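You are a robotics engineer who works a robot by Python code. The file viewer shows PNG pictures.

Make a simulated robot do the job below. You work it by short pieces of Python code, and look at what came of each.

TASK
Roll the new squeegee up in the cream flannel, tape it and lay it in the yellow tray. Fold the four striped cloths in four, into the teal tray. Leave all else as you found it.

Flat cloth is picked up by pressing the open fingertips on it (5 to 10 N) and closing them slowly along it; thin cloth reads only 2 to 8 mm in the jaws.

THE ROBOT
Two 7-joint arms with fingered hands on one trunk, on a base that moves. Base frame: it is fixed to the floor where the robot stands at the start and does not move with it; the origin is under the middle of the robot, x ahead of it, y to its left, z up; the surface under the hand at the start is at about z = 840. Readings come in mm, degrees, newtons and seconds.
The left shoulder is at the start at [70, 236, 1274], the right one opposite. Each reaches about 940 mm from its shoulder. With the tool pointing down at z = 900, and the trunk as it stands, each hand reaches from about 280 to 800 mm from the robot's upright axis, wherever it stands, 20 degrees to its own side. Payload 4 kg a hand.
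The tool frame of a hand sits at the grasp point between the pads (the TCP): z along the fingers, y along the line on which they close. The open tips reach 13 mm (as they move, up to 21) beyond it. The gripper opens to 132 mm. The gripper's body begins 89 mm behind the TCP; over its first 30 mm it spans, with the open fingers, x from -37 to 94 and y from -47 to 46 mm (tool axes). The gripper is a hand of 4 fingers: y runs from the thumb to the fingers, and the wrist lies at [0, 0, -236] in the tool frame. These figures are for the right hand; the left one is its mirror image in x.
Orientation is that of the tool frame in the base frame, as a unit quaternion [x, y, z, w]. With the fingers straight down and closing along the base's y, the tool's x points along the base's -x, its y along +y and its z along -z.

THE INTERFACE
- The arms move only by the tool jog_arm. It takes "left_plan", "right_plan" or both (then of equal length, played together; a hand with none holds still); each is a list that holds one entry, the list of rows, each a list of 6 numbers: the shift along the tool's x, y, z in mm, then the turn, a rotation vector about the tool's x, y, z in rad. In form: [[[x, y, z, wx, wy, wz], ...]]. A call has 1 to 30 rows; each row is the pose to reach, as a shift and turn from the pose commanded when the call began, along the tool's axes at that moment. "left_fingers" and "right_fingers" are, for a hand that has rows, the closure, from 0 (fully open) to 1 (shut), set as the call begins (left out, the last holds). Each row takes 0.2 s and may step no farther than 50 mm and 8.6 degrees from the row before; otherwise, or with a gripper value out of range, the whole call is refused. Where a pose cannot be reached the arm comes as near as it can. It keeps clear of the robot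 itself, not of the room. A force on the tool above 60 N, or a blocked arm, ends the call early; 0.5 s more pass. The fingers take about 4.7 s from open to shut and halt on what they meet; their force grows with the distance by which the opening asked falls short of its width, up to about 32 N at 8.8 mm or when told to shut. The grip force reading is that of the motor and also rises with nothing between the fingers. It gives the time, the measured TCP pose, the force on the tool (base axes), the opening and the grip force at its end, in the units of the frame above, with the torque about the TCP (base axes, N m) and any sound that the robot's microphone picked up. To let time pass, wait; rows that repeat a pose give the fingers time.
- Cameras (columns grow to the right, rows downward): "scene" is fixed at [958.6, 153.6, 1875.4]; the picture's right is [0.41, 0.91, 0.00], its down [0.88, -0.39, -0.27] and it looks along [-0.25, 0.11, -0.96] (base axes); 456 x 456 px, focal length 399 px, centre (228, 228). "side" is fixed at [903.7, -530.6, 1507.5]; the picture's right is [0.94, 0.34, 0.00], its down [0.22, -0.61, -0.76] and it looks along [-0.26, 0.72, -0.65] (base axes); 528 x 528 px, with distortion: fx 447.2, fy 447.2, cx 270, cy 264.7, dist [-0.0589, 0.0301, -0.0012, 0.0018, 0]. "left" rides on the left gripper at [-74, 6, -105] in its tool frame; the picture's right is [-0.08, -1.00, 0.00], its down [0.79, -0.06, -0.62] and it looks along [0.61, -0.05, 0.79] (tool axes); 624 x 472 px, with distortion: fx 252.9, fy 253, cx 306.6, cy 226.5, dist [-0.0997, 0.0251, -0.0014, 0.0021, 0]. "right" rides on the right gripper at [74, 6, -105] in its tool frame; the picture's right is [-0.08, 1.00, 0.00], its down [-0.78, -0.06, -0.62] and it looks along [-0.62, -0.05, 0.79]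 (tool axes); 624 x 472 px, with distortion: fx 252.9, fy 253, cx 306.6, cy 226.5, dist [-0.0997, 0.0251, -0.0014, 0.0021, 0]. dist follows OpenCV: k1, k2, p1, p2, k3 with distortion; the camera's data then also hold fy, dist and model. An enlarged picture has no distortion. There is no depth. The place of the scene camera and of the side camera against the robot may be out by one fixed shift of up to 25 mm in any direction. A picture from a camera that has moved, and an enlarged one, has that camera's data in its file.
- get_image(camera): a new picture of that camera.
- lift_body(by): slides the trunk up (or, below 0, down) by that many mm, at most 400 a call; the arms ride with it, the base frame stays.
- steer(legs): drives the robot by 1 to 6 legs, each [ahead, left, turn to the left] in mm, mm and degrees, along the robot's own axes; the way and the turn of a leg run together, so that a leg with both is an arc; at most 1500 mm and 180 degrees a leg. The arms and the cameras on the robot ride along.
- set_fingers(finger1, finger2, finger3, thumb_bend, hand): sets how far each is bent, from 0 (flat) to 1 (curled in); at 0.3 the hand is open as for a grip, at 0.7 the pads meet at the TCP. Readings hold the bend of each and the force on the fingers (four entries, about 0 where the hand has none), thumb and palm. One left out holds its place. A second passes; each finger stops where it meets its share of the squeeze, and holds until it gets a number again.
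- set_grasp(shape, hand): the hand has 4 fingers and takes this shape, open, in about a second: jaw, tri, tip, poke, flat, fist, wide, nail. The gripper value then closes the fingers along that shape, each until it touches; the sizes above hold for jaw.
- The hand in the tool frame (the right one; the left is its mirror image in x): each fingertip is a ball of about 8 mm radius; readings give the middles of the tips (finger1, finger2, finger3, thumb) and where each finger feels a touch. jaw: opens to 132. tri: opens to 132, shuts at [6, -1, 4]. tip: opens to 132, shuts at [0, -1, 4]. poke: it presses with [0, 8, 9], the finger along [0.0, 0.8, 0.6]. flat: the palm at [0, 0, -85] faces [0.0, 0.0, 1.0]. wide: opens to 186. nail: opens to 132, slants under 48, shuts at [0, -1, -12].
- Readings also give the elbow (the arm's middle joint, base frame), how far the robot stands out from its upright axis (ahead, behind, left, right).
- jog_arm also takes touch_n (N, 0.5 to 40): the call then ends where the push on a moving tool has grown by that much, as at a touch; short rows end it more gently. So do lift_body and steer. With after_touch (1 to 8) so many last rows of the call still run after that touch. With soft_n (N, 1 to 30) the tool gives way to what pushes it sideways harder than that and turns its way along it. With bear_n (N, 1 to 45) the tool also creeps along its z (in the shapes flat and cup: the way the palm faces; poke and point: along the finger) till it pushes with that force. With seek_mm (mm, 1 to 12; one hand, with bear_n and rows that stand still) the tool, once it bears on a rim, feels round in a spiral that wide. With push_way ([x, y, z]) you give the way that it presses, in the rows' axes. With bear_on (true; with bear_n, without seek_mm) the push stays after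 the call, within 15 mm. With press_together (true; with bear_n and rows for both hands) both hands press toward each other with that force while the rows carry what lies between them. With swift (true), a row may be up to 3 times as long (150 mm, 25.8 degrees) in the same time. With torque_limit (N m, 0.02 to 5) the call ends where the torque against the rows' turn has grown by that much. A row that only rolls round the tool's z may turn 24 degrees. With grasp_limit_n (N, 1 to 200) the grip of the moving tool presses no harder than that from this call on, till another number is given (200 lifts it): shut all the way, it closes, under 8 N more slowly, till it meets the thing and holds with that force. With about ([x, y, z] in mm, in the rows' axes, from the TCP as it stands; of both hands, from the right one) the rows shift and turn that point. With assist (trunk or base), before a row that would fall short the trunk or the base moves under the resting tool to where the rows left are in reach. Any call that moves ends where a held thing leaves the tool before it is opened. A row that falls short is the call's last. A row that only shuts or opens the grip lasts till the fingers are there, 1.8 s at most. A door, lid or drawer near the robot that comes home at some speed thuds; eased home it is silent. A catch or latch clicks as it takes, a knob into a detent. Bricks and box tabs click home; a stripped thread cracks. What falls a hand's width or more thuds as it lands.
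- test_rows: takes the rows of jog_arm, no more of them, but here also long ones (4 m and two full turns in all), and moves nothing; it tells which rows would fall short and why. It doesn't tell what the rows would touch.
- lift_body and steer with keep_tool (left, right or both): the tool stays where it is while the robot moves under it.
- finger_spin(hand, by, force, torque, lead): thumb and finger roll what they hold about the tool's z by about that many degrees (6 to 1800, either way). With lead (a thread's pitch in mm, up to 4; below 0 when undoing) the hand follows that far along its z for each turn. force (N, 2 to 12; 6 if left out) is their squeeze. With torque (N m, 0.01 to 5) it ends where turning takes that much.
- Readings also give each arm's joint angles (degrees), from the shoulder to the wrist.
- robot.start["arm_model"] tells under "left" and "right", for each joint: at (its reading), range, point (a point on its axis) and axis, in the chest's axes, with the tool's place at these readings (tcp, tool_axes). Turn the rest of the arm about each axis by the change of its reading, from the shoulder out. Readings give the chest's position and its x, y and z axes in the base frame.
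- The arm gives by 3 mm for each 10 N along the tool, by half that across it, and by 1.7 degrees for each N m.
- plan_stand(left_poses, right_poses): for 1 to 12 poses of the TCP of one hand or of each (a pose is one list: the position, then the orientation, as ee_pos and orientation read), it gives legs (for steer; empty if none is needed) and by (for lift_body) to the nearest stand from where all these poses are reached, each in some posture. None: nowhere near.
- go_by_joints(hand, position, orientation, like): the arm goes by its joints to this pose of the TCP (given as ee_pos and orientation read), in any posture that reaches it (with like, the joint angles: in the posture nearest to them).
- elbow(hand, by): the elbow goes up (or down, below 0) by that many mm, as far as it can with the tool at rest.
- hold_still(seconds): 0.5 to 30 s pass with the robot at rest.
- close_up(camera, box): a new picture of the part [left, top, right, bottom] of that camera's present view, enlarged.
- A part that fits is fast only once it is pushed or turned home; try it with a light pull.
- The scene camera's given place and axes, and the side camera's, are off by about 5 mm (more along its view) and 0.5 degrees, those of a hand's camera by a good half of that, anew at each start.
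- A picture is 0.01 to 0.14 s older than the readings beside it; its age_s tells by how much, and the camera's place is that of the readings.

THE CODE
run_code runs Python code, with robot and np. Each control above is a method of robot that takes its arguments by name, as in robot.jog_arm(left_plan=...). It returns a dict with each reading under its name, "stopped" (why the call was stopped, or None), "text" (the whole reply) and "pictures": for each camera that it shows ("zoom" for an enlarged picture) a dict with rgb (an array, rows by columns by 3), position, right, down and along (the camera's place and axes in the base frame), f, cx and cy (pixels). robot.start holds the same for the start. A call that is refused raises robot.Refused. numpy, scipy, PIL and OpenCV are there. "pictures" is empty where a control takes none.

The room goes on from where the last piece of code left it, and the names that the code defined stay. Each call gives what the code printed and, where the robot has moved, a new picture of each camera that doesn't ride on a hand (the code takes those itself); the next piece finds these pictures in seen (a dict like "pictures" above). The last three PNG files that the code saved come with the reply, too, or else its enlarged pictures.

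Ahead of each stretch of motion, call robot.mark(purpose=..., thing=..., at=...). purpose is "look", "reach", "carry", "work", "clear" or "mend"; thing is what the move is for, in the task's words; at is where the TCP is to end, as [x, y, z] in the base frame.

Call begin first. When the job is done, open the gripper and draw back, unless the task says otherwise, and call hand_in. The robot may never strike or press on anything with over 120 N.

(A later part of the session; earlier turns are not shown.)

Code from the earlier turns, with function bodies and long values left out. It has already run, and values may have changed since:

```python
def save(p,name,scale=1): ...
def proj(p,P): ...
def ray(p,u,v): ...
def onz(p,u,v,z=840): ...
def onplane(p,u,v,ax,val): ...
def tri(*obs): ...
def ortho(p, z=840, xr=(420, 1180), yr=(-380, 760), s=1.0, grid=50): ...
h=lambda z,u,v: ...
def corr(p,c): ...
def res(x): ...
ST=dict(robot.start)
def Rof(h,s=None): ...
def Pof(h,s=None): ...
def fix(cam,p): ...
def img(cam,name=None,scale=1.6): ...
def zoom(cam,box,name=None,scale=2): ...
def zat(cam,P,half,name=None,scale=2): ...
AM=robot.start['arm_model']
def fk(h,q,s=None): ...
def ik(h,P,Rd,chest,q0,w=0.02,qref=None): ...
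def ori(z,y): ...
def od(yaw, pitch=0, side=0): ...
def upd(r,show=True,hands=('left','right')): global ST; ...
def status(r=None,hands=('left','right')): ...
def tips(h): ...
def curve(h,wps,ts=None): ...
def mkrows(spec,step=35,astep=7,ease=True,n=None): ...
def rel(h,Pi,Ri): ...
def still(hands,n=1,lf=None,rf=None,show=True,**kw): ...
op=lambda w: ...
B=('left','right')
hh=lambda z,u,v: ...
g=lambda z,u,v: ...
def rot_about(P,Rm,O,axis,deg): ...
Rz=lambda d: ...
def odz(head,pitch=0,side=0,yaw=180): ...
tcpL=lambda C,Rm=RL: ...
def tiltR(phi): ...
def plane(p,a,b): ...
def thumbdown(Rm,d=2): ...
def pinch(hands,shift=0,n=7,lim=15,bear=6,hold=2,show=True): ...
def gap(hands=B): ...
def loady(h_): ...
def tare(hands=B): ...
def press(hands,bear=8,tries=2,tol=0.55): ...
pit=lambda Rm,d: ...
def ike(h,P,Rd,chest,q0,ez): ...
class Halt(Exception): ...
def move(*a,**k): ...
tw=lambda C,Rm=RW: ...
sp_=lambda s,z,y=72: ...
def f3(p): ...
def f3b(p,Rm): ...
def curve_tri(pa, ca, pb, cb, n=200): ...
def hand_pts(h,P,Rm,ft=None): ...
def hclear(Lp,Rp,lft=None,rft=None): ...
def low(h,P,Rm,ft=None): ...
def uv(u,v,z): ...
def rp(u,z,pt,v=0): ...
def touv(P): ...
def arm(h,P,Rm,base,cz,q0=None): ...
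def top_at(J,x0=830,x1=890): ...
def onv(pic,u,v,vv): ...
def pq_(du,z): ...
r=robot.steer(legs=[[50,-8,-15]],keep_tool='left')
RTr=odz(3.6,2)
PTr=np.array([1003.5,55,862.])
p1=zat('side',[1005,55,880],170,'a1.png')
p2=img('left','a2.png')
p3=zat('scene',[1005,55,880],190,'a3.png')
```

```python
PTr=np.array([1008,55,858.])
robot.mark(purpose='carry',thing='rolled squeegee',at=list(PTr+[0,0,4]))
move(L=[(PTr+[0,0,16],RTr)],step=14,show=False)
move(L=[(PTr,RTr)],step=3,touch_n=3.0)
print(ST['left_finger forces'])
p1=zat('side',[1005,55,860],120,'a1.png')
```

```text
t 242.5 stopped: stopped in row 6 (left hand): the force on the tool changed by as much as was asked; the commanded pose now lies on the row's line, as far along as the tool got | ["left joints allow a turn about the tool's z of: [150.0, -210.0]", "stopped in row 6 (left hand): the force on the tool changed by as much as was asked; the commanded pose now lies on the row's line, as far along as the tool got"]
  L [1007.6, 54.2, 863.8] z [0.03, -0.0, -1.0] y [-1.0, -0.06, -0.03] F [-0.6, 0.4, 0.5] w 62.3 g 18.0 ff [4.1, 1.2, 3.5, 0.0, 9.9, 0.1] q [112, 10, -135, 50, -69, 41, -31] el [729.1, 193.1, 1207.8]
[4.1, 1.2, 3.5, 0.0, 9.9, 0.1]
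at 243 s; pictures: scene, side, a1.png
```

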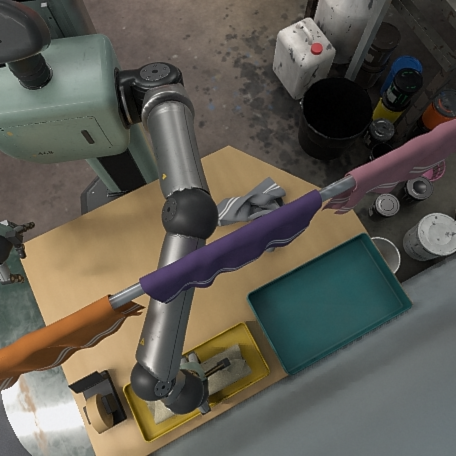

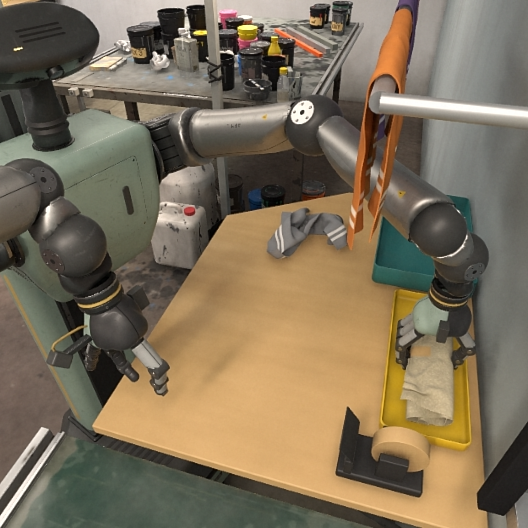

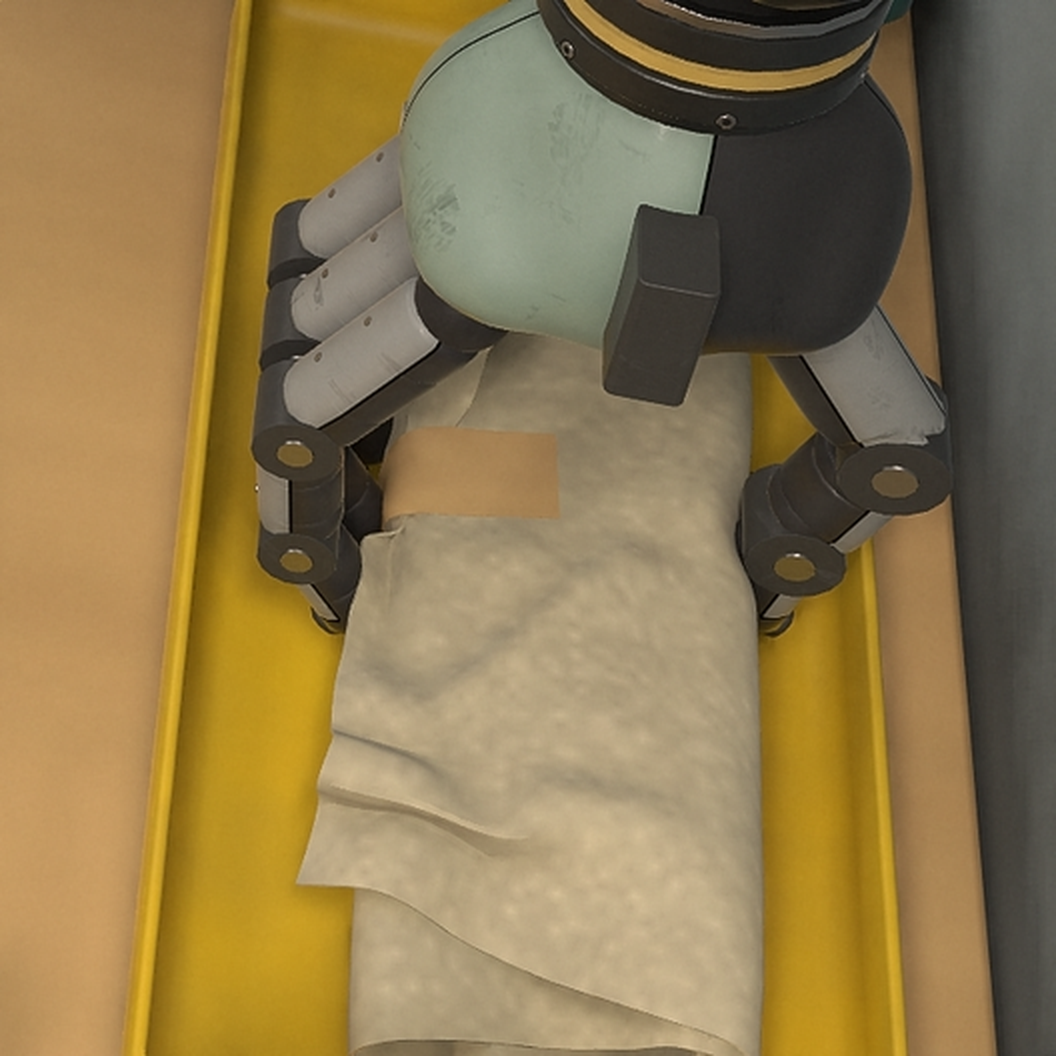

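```python
robot.mark(purpose='clear',thing='rolled squeegee',at=[760,190,930])
P0=Pof('left').copy()
move(L=[(P0+[-1.5,0,0],RTr)],lf=op(84),n=4,show=False)
move(L=[(P0+[-2,0,14],RTr),(P0+[-4,0,45],RTr)],lf=op(92),step=10,show=False)
move(L=[(np.array([900,110,925.]),odz(3,10)),(np.array([790,190,945.]),odz(3,20))],step=42)
p1=zat('side',[1005,55,860],170,'a1.png')
p3=zat('scene',[1005,55,860],190,'a3.png')
p2=zoom('scene',[180,0,456,276],'a2.png')
```

```text
t 248.8 stopped: None | ["left joints allow a turn about the tool's z of: [170.0, -170.0]"]
  L [790.3, 191.2, 945.9] z [0.34, 0.02, -0.94] y [-0.94, -0.05, -0.34] F [-0.5, 0.0, 0.3] w 91.4 g 0.1 ff [0.0, 0.0, 0.1, 0.0, 0.0, 0.1] q [146, 53, -126, 135, -77, 10, 3] el [609.0, 457.9, 1279.9]
at 250 s; pictures: scene, side, a1.png, a3.png, a2.png
```

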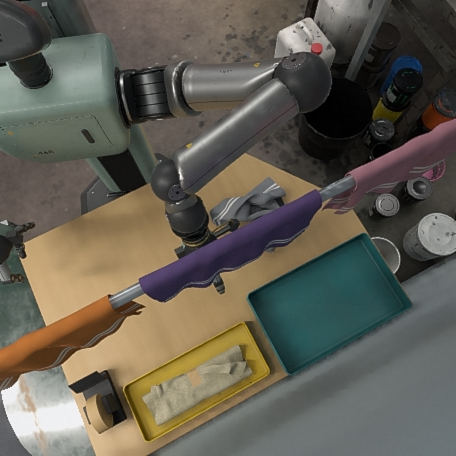

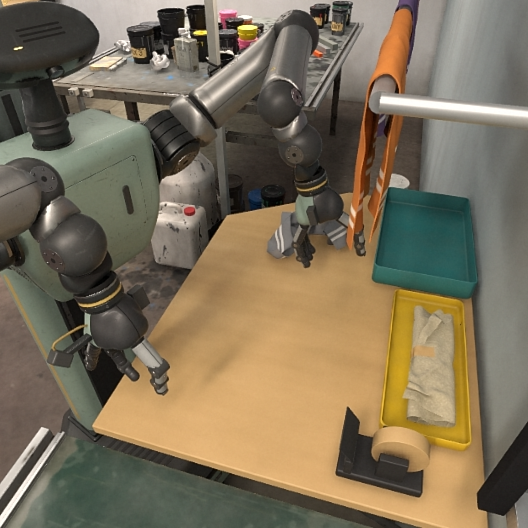

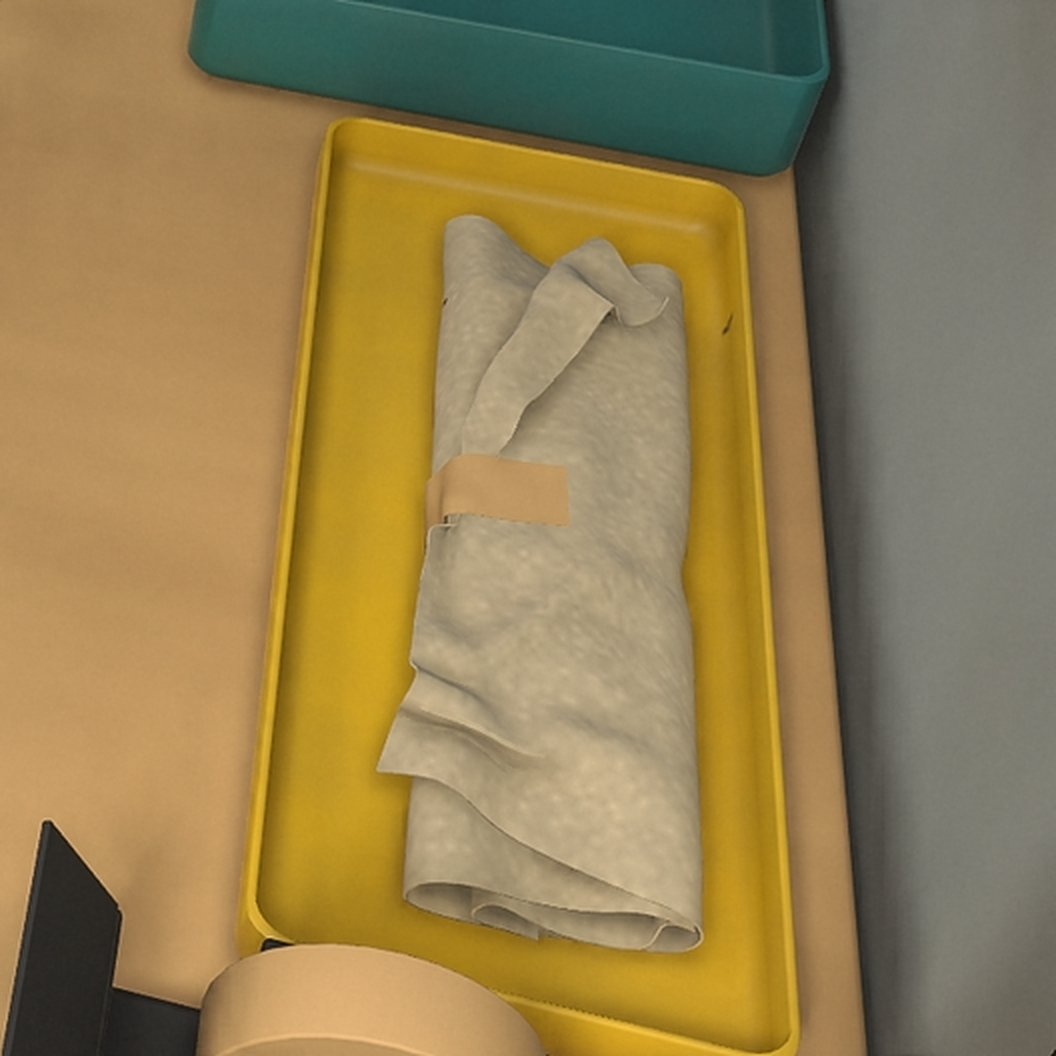

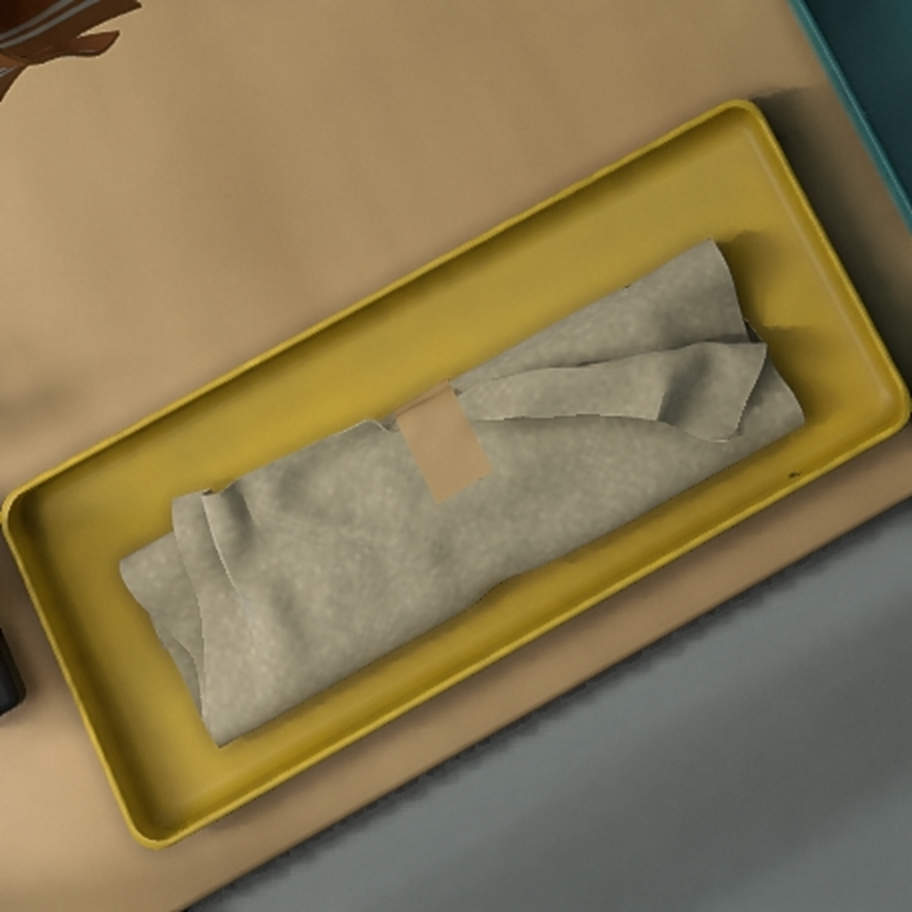

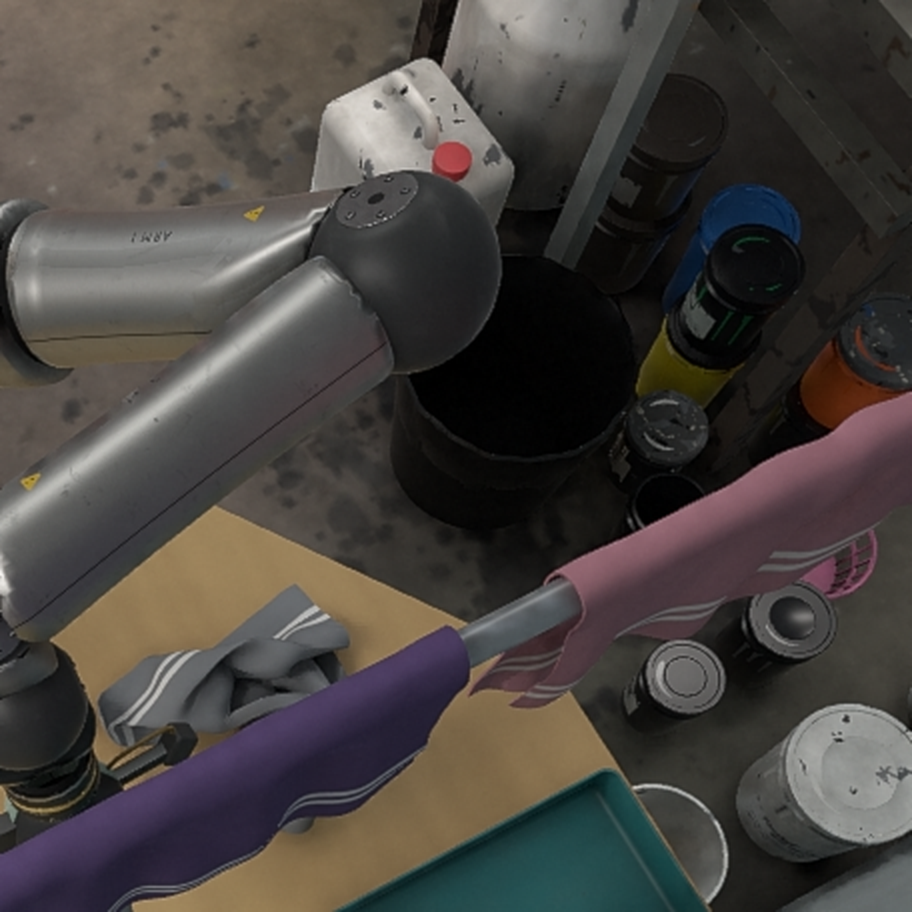

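```python
print('bucket base',[onz(*hh(p2,u,v),0) for u,v in [(392,450),(430,505),(490,528),(550,490)]])
print('bucket rim',[onz(*hh(p2,u,v),330) for u,v in [(410,385),(520,455),(632,350),(520,257)]])
print('canister top',[onz(*hh(p2,u,v),300) for u,v in [(325,105),(430,58),(515,160)]])
print('cans',[onz(*hh(p2,u,v),0) for u,v in [(625,700),(650,730),(740,810)]])
t1=zoom('scene',[230,200,430,400],'a1.png')
t2=zoom('side',[350,160,500,310],'a2.png')
t3=zoom('scene',[300,100,456,256],'a3.png')
```

```text
bucket base [array([155.5, 920.4,   0. ]), array([265.9, 931.1,   0. ]), array([339.5, 998.2,   0. ]), array([ 320.5, 1115.1,    0. ])]
bucket rim [array([220. , 853.4, 330. ]), array([371.6, 937.1, 330. ]), array([ 295.3, 1148.8,  330. ]), array([ 105.1, 1081.8,  330. ])]
canister top [array([-255.5,  964.9,  300. ]), array([-266.9, 1142.4,  300. ]), array([ -57.3, 1170.6,  300. ])]
cans [array([ 672.6, 1049.1,    0. ]), array([ 729. , 1059.6,    0. ]), array([ 889.7, 1117.9,    0. ])]
at 250 s; pictures: a1.png, a2.png, a3.png
```

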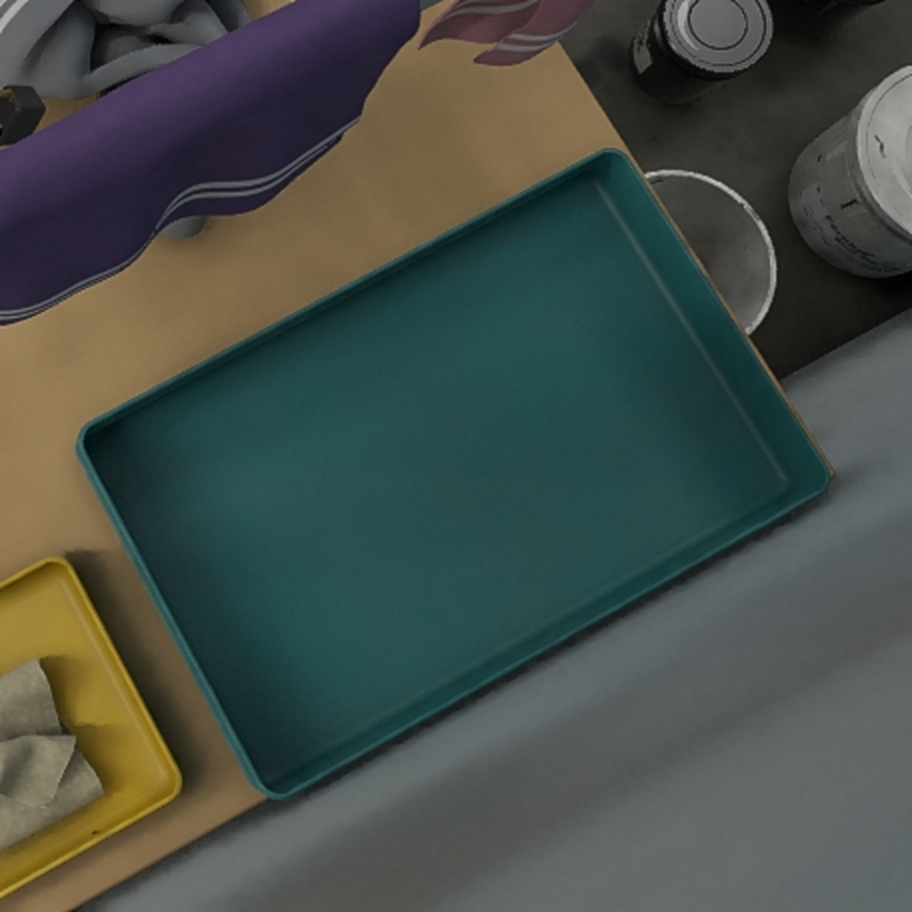

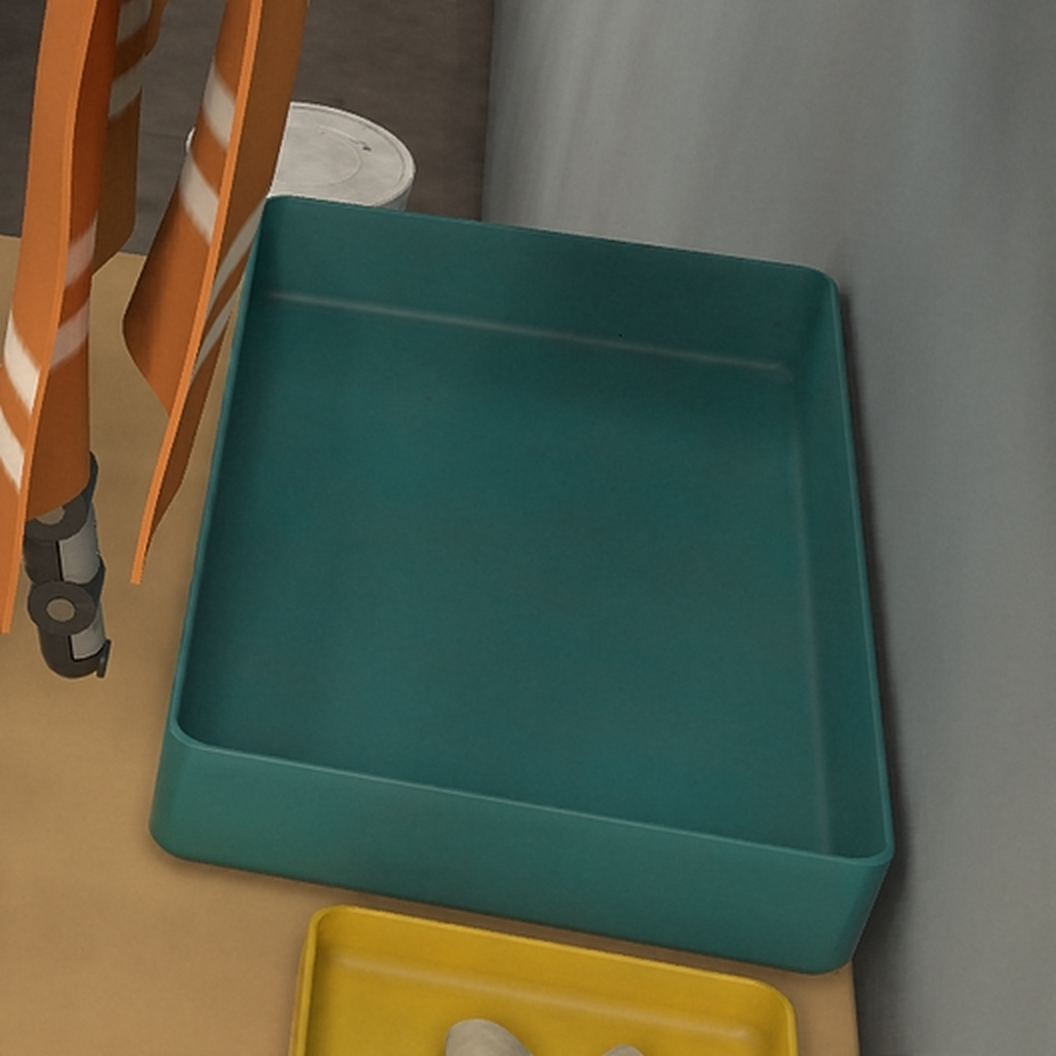

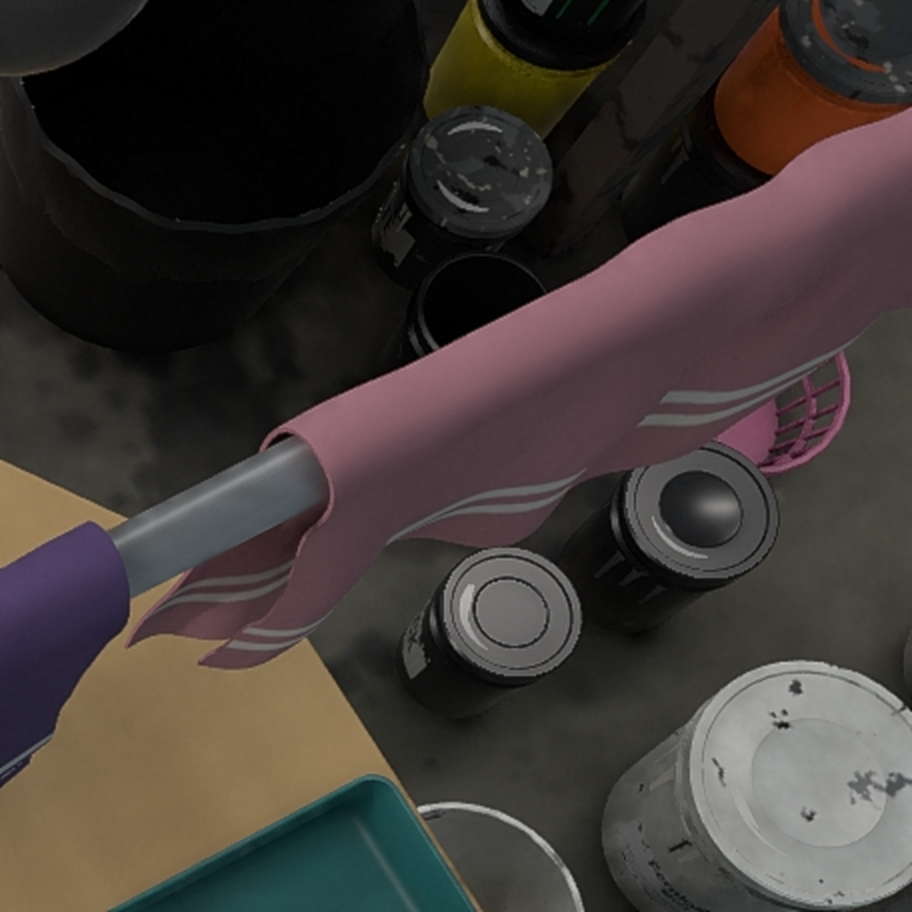

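```python
for a,b in (((82,437),(176,735)),((615,152),(270,198)),((828,478),(830,275)),((270,797),(882,858))):
    print(tri(hh(t1,*a),hh(t2,*b)))
print('floor',tri(hh(t1,598,185),hh(t2,270,296)),tri(hh(t1,786,485),hh(t2,790,372)))
for nm,pts in (('near',[(150,392),(350,284),(560,170)]),('far',[(330,772),(550,645),(780,515)]),('right',[(110,515),(230,745)]),('left',[(660,205),(800,425)])):
    print(nm,[onz(*hh(t1,u,v),890) for u,v in pts])
s0=img('scene','a1.png',2.2)
s1=zoom('side',[330,0,450,120],'a2.png')
pl=img('left','a3.png')
```

```text
(array([873.9, 249.5, 889.8]), [1.5, 1.5])
(array([853.1, 592.3, 888.6]), [0.8, 0.8])
(array([1060.6,  606.5,  888.3]), [0.9, 0.9])
(array([1080.6,  259.8,  892.6]), [0.5, 0.5])
floor (array([861.2, 592.1, 844.9]), [1.5, 1.5]) (array([1058. ,  601.7,  846.5]), [0.2, 0.2])
near [array([868.6, 293.5, 890. ]), array([860.1, 420.4, 890. ]), array([850.5, 558.2, 890. ])]
far [array([1083.2,  293.7,  890. ]), array([1074.3,  427.7,  890. ]), array([1065.9,  572.2,  890. ])]
right [array([919.2, 245.6, 890. ]), array([1050.3,  252.5,  890. ])]
left [array([891.3, 599.3, 890. ]), array([1029.1,  606.9,  890. ])]
at 250 s; pictures: a1.png, a2.png, a3.png
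```

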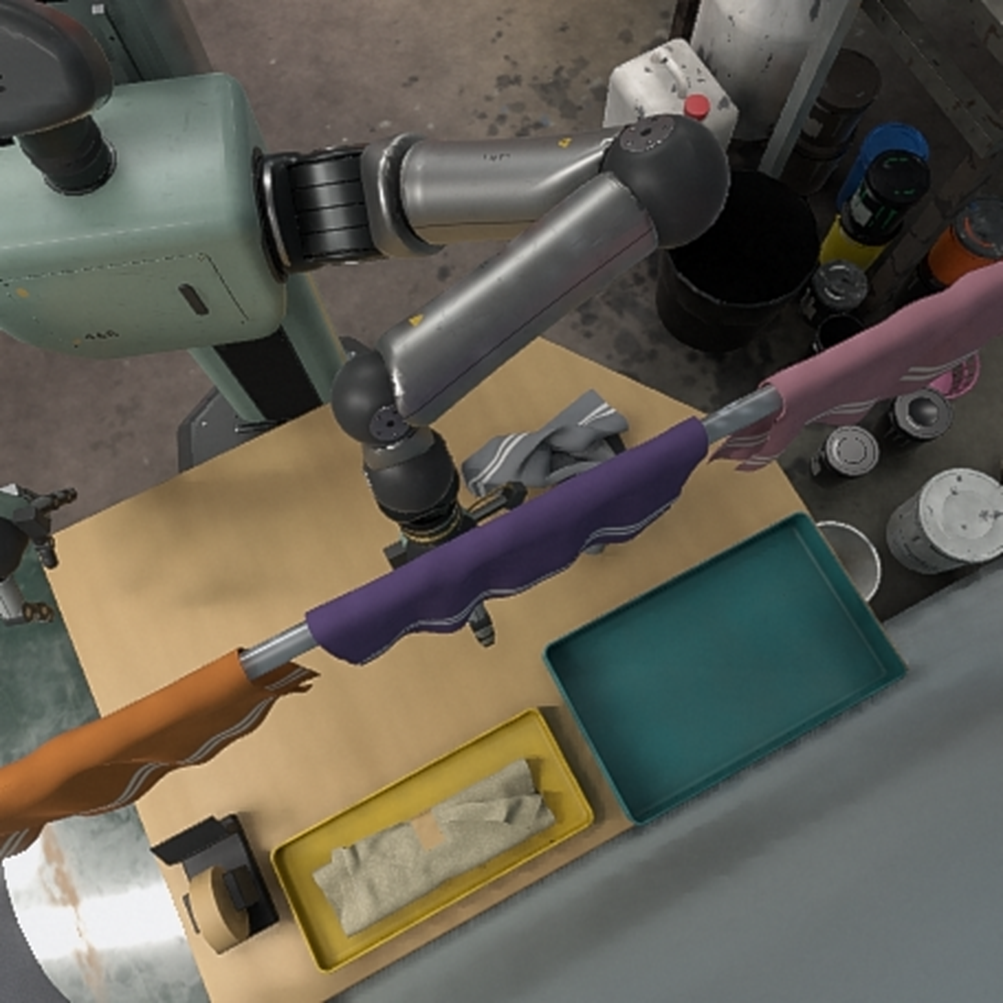

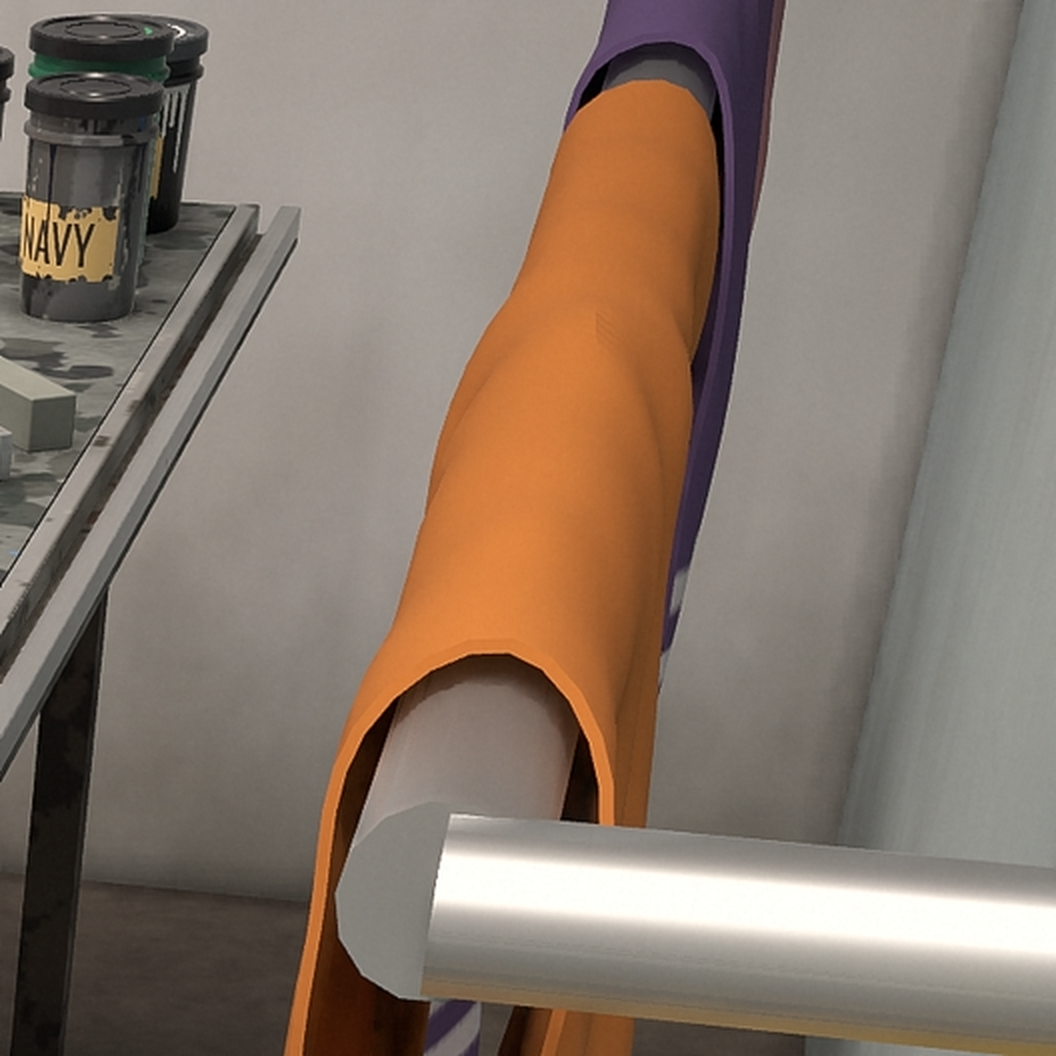

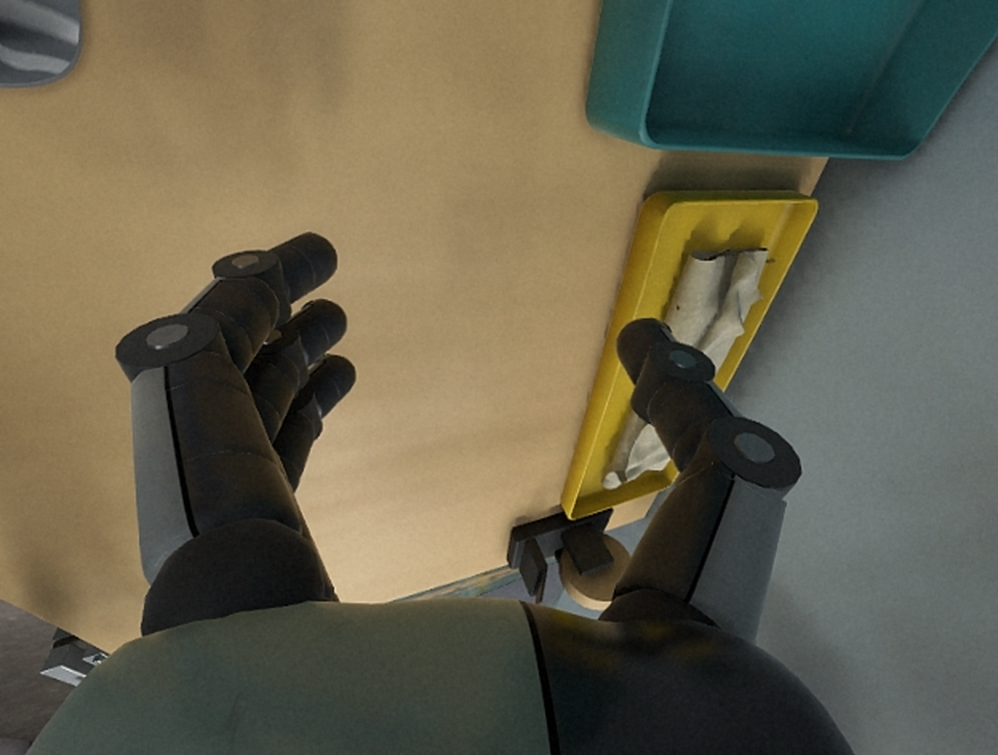

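```python
LO=np.array(AM['left']['range'],float)[:,0]; HI=np.array(AM['left']['range'],float)[:,1]
def railx(y): return 858-(y-55)*0.0655
def rail_clear(J):
    pts=np.vstack([np.linspace(J[i],J[i+1],12) for i in range(1,6)])
    pts=pts[pts[:,1]>-270]
    if len(pts)==0: return 999
    return round(np.min(np.hypot(pts[:,0]-railx(pts[:,1]),pts[:,2]-1403))-60-10)
def pair(c,head,sp,pitch,lean=0,z=None):
    c=np.array(c,float); v=np.array([-np.sin(np.radians(head)),np.cos(np.radians(head)),0])
    return (c+v*sp/2,odz(head,pitch,-lean)),(c-v*sp/2,odz(head,pitch,lean))
print(odz(0,0,10)[:,2], odz(90,30,0)[:,2], odz(90,0,0)[:,1])
def evalseq(seq,base,cz,q0=None,verbose=True):
    q={h:(np.array([125,25,-118,105,-65,25,0.]) if q0 is None else q0[h]) for h in B}; worst=99
    for k,pp in enumerate(seq):
        s='';Js={}
        for h,(P,Rm) in zip(B,pp):
            qq,e,a,J=arm(h,P,Rm,base,cz,q[h]); q[h]=qq; Js[h]=J
            m=np.minimum(qq-LO,HI-qq); mm=m.min()-e-a; worst=min(worst,mm)
            s+=f" {h[0]} {qq.round().astype(int).tolist()} e{e:.0f}/{a:.0f} rail {rail_clear(J)} el {J[3].round().astype(int).tolist()}"
        a_=np.vstack([np.linspace(Js['left'][i],Js['left'][i+1],8) for i in range(3,6)]); b_=np.vstack([np.linspace(Js['right'][i],Js['right'][i+1],8) for i in range(3,6)])
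        d=np.linalg.norm(a_[:,None]-b_[None],axis=2).min()
        if verbose: print(k,s,'arms',round(d))
    return round(worst,1)
def seqR(y,p=30):
    c=np.array([railx(y),y,1403.]); z=odz(3.7,p)[:,2]
    return [pair(c-70*z,3.7,198,p),pair(c-4*z,3.7,198,p),pair(c+[-150,0,50],3.7,198,p)]
for p in (0,20,40):
  for bx in (60,160,260):
    print(p,bx,[evalseq(seqR(510,p),(bx,by,hd),1440,verbose=False) for by,hd in ((470,3),(330,15),(250,22))])
```

```text
[ 0.   0.2 -1. ] [ 0.   0.5 -0.9] [-0. -1.  0.]
0 60 [np.float64(-76.1), np.float64(-94.9), np.float64(-112.8)]
0 160 [np.float64(-34.2), np.float64(-50.7), np.float64(-66.9)]
0 260 [np.float64(1.9), np.float64(-12.0), np.float64(-26.9)]
20 60 [np.float64(-5.3), np.float64(-21.7), np.float64(-38.9)]
20 160 [np.float64(13.7), np.float64(6.8), np.float64(2.0)]
20 260 [np.float64(6.8), np.float64(4.5), np.float64(2.2)]
40 60 [np.float64(19.2), np.float64(14.4), np.float64(10.7)]
40 160 [np.float64(12.6), np.float64(7.5), np.float64(4.7)]
40 260 [np.float64(5.8), np.float64(3.8), np.float64(2.0)]
at 250 s; pictures: none, as the robot has not moved
```

```python
def seqL(xc,yf,sgn,head0=3.7):
    # sgn=+1: pair turns CCW (yaw 270), cloth lies toward -y ; yf = y of fold edge at the end
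    hd=head0+90*sgn
    return [pair([xc,yf-sgn*150,1150],head0+45*sgn,198,10),pair([xc,yf-sgn*165,1010],hd,198,0),pair([xc,yf-sgn*80,925],hd,198,-15),pair([xc,yf,868],hd,198,-30)]
def seqP(xe,y):
    return [pair([xe,y,910],3.7,128,0,5),pair([xe,y,858],3.7,128,0,5),pair([xe-70,y,990],3.7,128,20,5),pair([xe-100,y,1100],3.7,128,35,5)]
def seqT(y):
    dx=-(y-426)*0.063
    return [pair([x+dx,y,z],3.6,128,p,5) for x,z,p in ((900,1110,45),(1045,1100,50),(1045,1045,48),(985,985,28),(910,925,5),(950,908,0),(985,860,0))]
for sgn,yf in ((1,215),(-1,45)):
  for cz in (1150,1250):
    for bx in (100,170,240):
        print('L',sgn,cz,bx,[evalseq(seqL(685,yf,sgn),(bx,by,hd),cz,verbose=False) for by,hd in ((130,3),(280,-12),(130,3+15*sgn),(130-120*sgn,3+15*sgn))])
for cz in (1150,1250):
    for bx in (100,170,240):
        print('P',cz,bx,[evalseq(seqP(775,130),(bx,by,hd),cz,verbose=False) for by,hd in ((130,3),(280,-12),(280,3))])
for cz in (1100,1175,1250):
    for bx in (290,340,390):
        print('T',cz,bx,[evalseq(seqT(500),(bx,by,hd),cz,verbose=False) for by,hd in ((460,3),(350,12),(280,18))])
```

```text
L 1 1150 100 [np.float64(-80.1), np.float64(-71.9), np.float64(-34.7), np.float64(-83.1)]
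L 1 1150 170 [np.float64(-58.4), np.float64(-47.0), np.float64(-13.1), np.float64(-62.7)]
L 1 1150 240 [np.float64(-42.7), np.float64(-27.9), np.float64(2.0), np.float64(-48.2)]
L 1 1250 100 [np.float64(-83.3), np.float64(-72.3), np.float64(-36.6), np.float64(-86.6)]
L 1 1250 170 [np.float64(-60.0), np.float64(-48.1), np.float64(-12.0), np.float64(-65.8)]
L 1 1250 240 [np.float64(-44.2), np.float64(-29.5), np.float64(2.0), np.float64(-49.7)]
L -1 1150 100 [np.float64(-103.3), np.float64(-119.4), np.float64(-51.1), np.float64(-105.6)]
L -1 1150 170 [np.float64(-80.2), np.float64(-97.4), np.float64(-29.4), np.float64(-83.2)]
L -1 1150 240 [np.float64(-62.3), np.float64(-81.3), np.float64(-12.1), np.float64(-66.8)]
L -1 1250 100 [np.float64(-105.4), np.float64(-123.6), np.float64(-57.4), np.float64(-109.5)]
L -1 1250 170 [np.float64(-81.6), np.float64(-100.2), np.float64(-31.8), np.float64(-85.9)]
L -1 1250 240 [np.float64(-63.8), np.float64(-83.1), np.float64(-13.2), np.float64(-68.5)]
P 1150 100 [np.float64(6.7), np.float64(-0.1), np.float64(-14.9)]
P 1150 170 [np.float64(16.2), np.float64(9.2), np.float64(6.2)]
P 1150 240 [np.float64(5.1), np.float64(5.8), np.float64(-9.5)]
P 1250 100 [np.float64(5.1), np.float64(-1.3), np.float64(-21.5)]
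P 1250 170 [np.float64(10.5), np.float64(8.5), np.float64(3.9)]
P 1250 240 [np.float64(-9.7), np.float64(2.9), np.float64(-37.3)]
T 1100 290 [np.float64(7.7), np.float64(-2.5), np.float64(-17.9)]
T 1100 340 [np.float64(15.7), np.float64(12.2), np.float64(4.8)]
T 1100 390 [np.float64(12.6), np.float64(9.6), np.float64(7.5)]
T 1175 290 [np.float64(8.3), np.float64(-0.5), np.float64(-16.7)]
T 1175 340 [np.float64(17.7), np.float64(13.9), np.float64(6.0)]
T 1175 390 [np.float64(9.4), np.float64(10.9), np.float64(8.9)]
T 1250 290 [np.float64(5.2), np.float64(-4.1), np.float64(-20.8)]
T 1250 340 [np.float64(14.9), np.float64(11.9), np.float64(3.1)]
T 1250 390 [np.float64(6.3), np.float64(8.3), np.float64(9.7)]
at 250 s; pictures: none, as the robot has not moved
```

```python
import itertools,time
def search(seq,bxs,bys,hds,czs,top=6):
    out=[]
    for bx,by,hd,cz in itertools.product(bxs,bys,hds,czs):
        out.append((evalseq(seq,(bx,by,hd),cz,verbose=False),bx,by,hd,cz))
    out.sort(reverse=True); return out[:top]
t0=time.time()
def seqL(xc,yf,sgn,tilt=25,head0=3.7):
    hd=head0+90*sgn
    return [pair([xc,yf-sgn*120,1150],head0+45*sgn,198,10),pair([xc,yf-sgn*165,1010],hd,198,0),pair([xc,yf-sgn*80,925],hd,198,-tilt/2),pair([xc,yf,868],hd,198,-tilt)]
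evalseq(seqL(685,215,1),(240,130,18),1200)
print(time.time()-t0)
```

```text
0  l [142, -4, -93, 100, -80, 43, 45] e0/0 rail 200 el [450, 388, 1472] r [151, 49, -121, 115, -81, 36, -59] e0/0 rail 61 el [580, -263, 1410] arms 172
1  l [121, -19, -91, 96, -75, 28, 104] e0/0 rail 237 el [535, 327, 1366] r [135, 38, -130, 111, -69, 28, -100] e0/0 rail 71 el [645, -192, 1388] arms 168
2  l [107, 4, -99, 118, -62, 9, 102] e0/0 rail 227 el [553, 472, 1297] r [120, 14, -129, 98, -69, 25, -91] e0/0 rail 107 el [688, -37, 1355] arms 169
3  l [97, 27, -108, 125, -50, 0, 82] e0/0 rail 291 el [497, 601, 1229] r [109, -13, -138, 70, -75, 36, -95] e0/0 rail 160 el [655, 121, 1287] arms 144
0.21494293212890625
at 250 s; pictures: none, as the robot has not moved
```

```python
t0=time.time()
print('L+',search(seqL(685,215,1),(160,220,280),(-20,60,140,220),(20,35,50),(1220,)))
print('L-',search(seqL(685,45,-1),(160,220,280),(120,220,320,420),(-20,-35,-50),(1220,)))
print(time.time()-t0)
```

```text
L+ [(np.float64(2.4), 280, -20, 35, 1220), (np.float64(2.0), 280, 60, 20, 1220), (np.float64(-0.2), 280, 140, 20, 1220), (np.float64(-3.9), 220, -20, 35, 1220), (np.float64(-4.6), 280, 60, 35, 1220), (np.float64(-5.6), 220, 140, 20, 1220)]
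L- [(np.float64(2.0), 280, 220, -35, 1220), (np.float64(2.0), 280, 120, -20, 1220), (np.float64(2.0), 220, 220, -35, 1220), (np.float64(2.0), 220, 120, -20, 1220), (np.float64(-3.0), 280, 320, -35, 1220), (np.float64(-3.2), 280, 220, -20, 1220)]
16.374656438827515
at 250 s; pictures: none, as the robot has not moved
```

```python
def dirv(h): return np.array([np.cos(np.radians(h)),np.sin(np.radians(h)),0])
def Z(z): return np.array([0,0,z],float)
def seqLP(C,hl,hp,tilt=25):
    C=np.array([*C,0.]); d=dirv(hl); e=dirv(hp)
    L=[pair(C-85*d+Z(1150),hl,198,10),pair(C-90*d+Z(1005),hl,198,0),pair(C-10*d+Z(925),hl,198,-tilt/2),pair(C+65*d+Z(868),hl,198,-tilt)]
    Pn=[pair(C+88*e+Z(910),hp,128,0,5),pair(C+88*e+Z(858),hp,128,0,5),pair(C+30*e+Z(990),hp,128,10,5),pair(C+Z(1100),hp*0.7,128,25,5)]
    return L,Pn
t0=time.time()
for hl,hp in ((0,90),(0,-90),(-30,60),(-45,45),(-60,30),(30,-60),(45,-45),(60,-30)):
    L,Pn=seqLP((670,90),hl,hp)
    print(hl,hp,search(L+Pn,(90,150,210),(90,220),(0,-15) if 1 else (0,),(1220,),top=3))
print(time.time()-t0)
```

```text
0 90 [(np.float64(3.6), 210, 90, 0, 1220), (np.float64(-3.6), 210, 220, 0, 1220), (np.float64(-3.6), 210, 220, -15, 1220)]
0 -90 [(np.float64(3.5), 210, 90, 0, 1220), (np.float64(-3.6), 210, 220, -15, 1220), (np.float64(-6.9), 150, 90, 0, 1220)]
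-30 60 [(np.float64(-5.6), 210, 220, -15, 1220), (np.float64(-9.7), 210, 90, 0, 1220), (np.float64(-16.5), 210, 90, -15, 1220)]
-45 45 [(np.float64(-5.8), 210, 90, -15, 1220), (np.float64(-19.5), 210, 220, -15, 1220), (np.float64(-19.8), 210, 90, 0, 1220)]
-60 30 [(np.float64(2.0), 210, 90, -15, 1220), (np.float64(-19.9), 150, 90, -15, 1220), (np.float64(-29.3), 210, 90, 0, 1220)]
30 -60 [(np.float64(-9.4), 210, 90, 0, 1220), (np.float64(-17.2), 210, 220, 0, 1220), (np.float64(-25.1), 210, 220, -15, 1220)]
45 -45 [(np.float64(-3.5), 210, 220, 0, 1220), (np.float64(-19.1), 210, 90, 0, 1220), (np.float64(-25.4), 150, 220, 0, 1220)]
60 -30 [(np.float64(2.0), 210, 220, 0, 1220), (np.float64(-19.8), 150, 220, 0, 1220), (np.float64(-28.5), 210, 90, 0, 1220)]
50.75111699104309
at 250 s; pictures: none, as the robot has not moved
```

```python
for hp in (90,-90):
    L,Pn=seqLP((680,90),0,hp)
    print(evalseq(L+Pn,(200,90,0),1220))
```

```text
0  l [145, 30, -104, 127, -73, 37, 8] e0/0 rail 224 el [455, 471, 1477] r [145, 30, -104, 127, -73, 37, 8] e0/0 rail 237 el [454, -291, 1476] arms 198
1  l [127, 27, -113, 129, -65, 23, 10] e0/0 rail 228 el [531, 458, 1408] r [128, 27, -113, 129, -66, 23, 10] e0/0 rail 244 el [530, -278, 1408] arms 198
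2  l [115, 18, -124, 101, -63, 32, -11] e0/0 rail 159 el [581, 408, 1351] r [115, 18, -125, 101, -63, 32, -11] e0/0 rail 170 el [581, -228, 1351] arms 183
3  l [105, -2, -145, 62, -57, 60, -28] e0/0 rail 164 el [609, 296, 1287] r [105, -2, -145, 63, -58, 60, -28] e0/0 rail 174 el [609, -116, 1288] arms 134
4  l [119, 20, -123, 126, -58, 5, 101] e0/0 rail 197 el [570, 420, 1369] r [119, -19, -144, 73, -30, 47, -78] e0/0 rail 170 el [562, -15, 1358] arms 112
5  l [112, 18, -127, 123, -55, -2, 99] e0/0 rail 187 el [588, 409, 1333] r [112, -20, -145, 70, -32, 43, -79] e0/0 rail 197 el [574, -11, 1320] arms 109
6  l [127, 5, -113, 116, -68, 23, 105] e0/0 rail 216 el [554, 326, 1420] r [129, 0, -139, 88, -28, 44, -82] e0/0 rail 118 el [553, -122, 1420] arms 129
7  l [144, -3, -110, 113, -76, 34, 76] e0/0 rail 243 el [480, 279, 1493] r [141, 25, -134, 107, -28, 34, -61] e0/0 rail 108 el [489, -270, 1459] arms 154
2.0
0  l [145, 30, -104, 127, -73, 37, 8] e0/0 rail 224 el [455, 471, 1477] r [145, 30, -104, 127, -73, 37, 8] e0/0 rail 237 el [454, -291, 1476] arms 198
1  l [127, 27, -113, 129, -65, 23, 10] e0/0 rail 228 el [531, 458, 1408] r [128, 27, -113, 129, -66, 23, 10] e0/0 rail 244 el [530, -278, 1408] arms 198
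2  l [115, 18, -124, 101, -63, 32, -11] e0/0 rail 159 el [581, 408, 1351] r [115, 18, -125, 101, -63, 32, -11] e0/0 rail 170 el [581, -228, 1351] arms 183
3  l [105, -2, -145, 62, -57, 60, -28] e0/0 rail 164 el [609, 296, 1287] r [105, -2, -145, 63, -58, 60, -28] e0/0 rail 174 el [609, -116, 1288] arms 134
4  l [119, -19, -144, 73, -30, 48, -77] e0/0 rail 174 el [561, 196, 1357] r [119, 20, -123, 126, -58, 5, 101] e0/0 rail 239 el [569, -240, 1369] arms 112
5  l [112, -20, -145, 70, -31, 44, -79] e0/0 rail 197 el [574, 191, 1319] r [112, 18, -127, 123, -55, -2, 99] e0/0 rail 228 el [587, -229, 1333] arms 109
6  l [129, 0, -139, 88, -28, 45, -82] e0/0 rail 115 el [554, 303, 1420] r [127, 5, -113, 116, -68, 23, 105] e0/0 rail 240 el [554, -146, 1420] arms 129
7  l [141, 25, -134, 107, -28, 33, -60] e0/0 rail 94 el [490, 450, 1460] r [144, -3, -110, 113, -76, 34, 76] e0/0 rail 236 el [481, -99, 1493] arms 155
2.0
at 250 s; pictures: none, as the robot has not moved
```

```python
def seqLP2(C,hl=0,tilt=22,sp=128):
    C=np.array([*C,0.]); d=dirv(hl); hp=hl+90; e=dirv(hp)
    L=[pair(C+50*d+Z(1200),hl,198,25),pair(C+95*d+Z(1005),hl,198,10),pair(C+10*d+Z(925),hl,198,20),pair(C-70*d+Z(880),hl,198,tilt)]
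    Pn=[pair(C+30*e+Z(960),hl+45,170,0,5),pair(C+88*e+Z(910),hp,sp,0,6),pair(C+88*e+Z(858),hp,sp,0,6),pair(C+40*e+Z(990),hp,sp,0,6),pair(C+60*e+Z(1100),hl+45,sp,20,6)]
    return L,Pn
t0=time.time()
for hl in (0,-15,-30):
    L,Pn=seqLP2((680,90),hl)
    print(hl,search(L+Pn,(110,160,210),(60,140,220),(0,12),(1270,),top=4))
print(time.time()-t0)
```

```text
0 [(np.float64(4.7), 210, 60, 12, 1270), (np.float64(4.7), 160, 140, 12, 1270), (np.float64(3.2), 210, 140, 0, 1270), (np.float64(2.0), 210, 220, 0, 1270)]
-15 [(np.float64(3.5), 210, 140, 0, 1270), (np.float64(3.2), 210, 60, 12, 1270), (np.float64(2.1), 210, 220, 0, 1270), (np.float64(2.0), 210, 60, 0, 1270)]
-30 [(np.float64(2.7), 210, 140, 0, 1270), (np.float64(2.0), 210, 220, 0, 1270), (np.float64(2.0), 210, 140, 12, 1270), (np.float64(2.0), 210, 60, 12, 1270)]
25.86866307258606
at 250 s; pictures: none, as the robot has not moved
```

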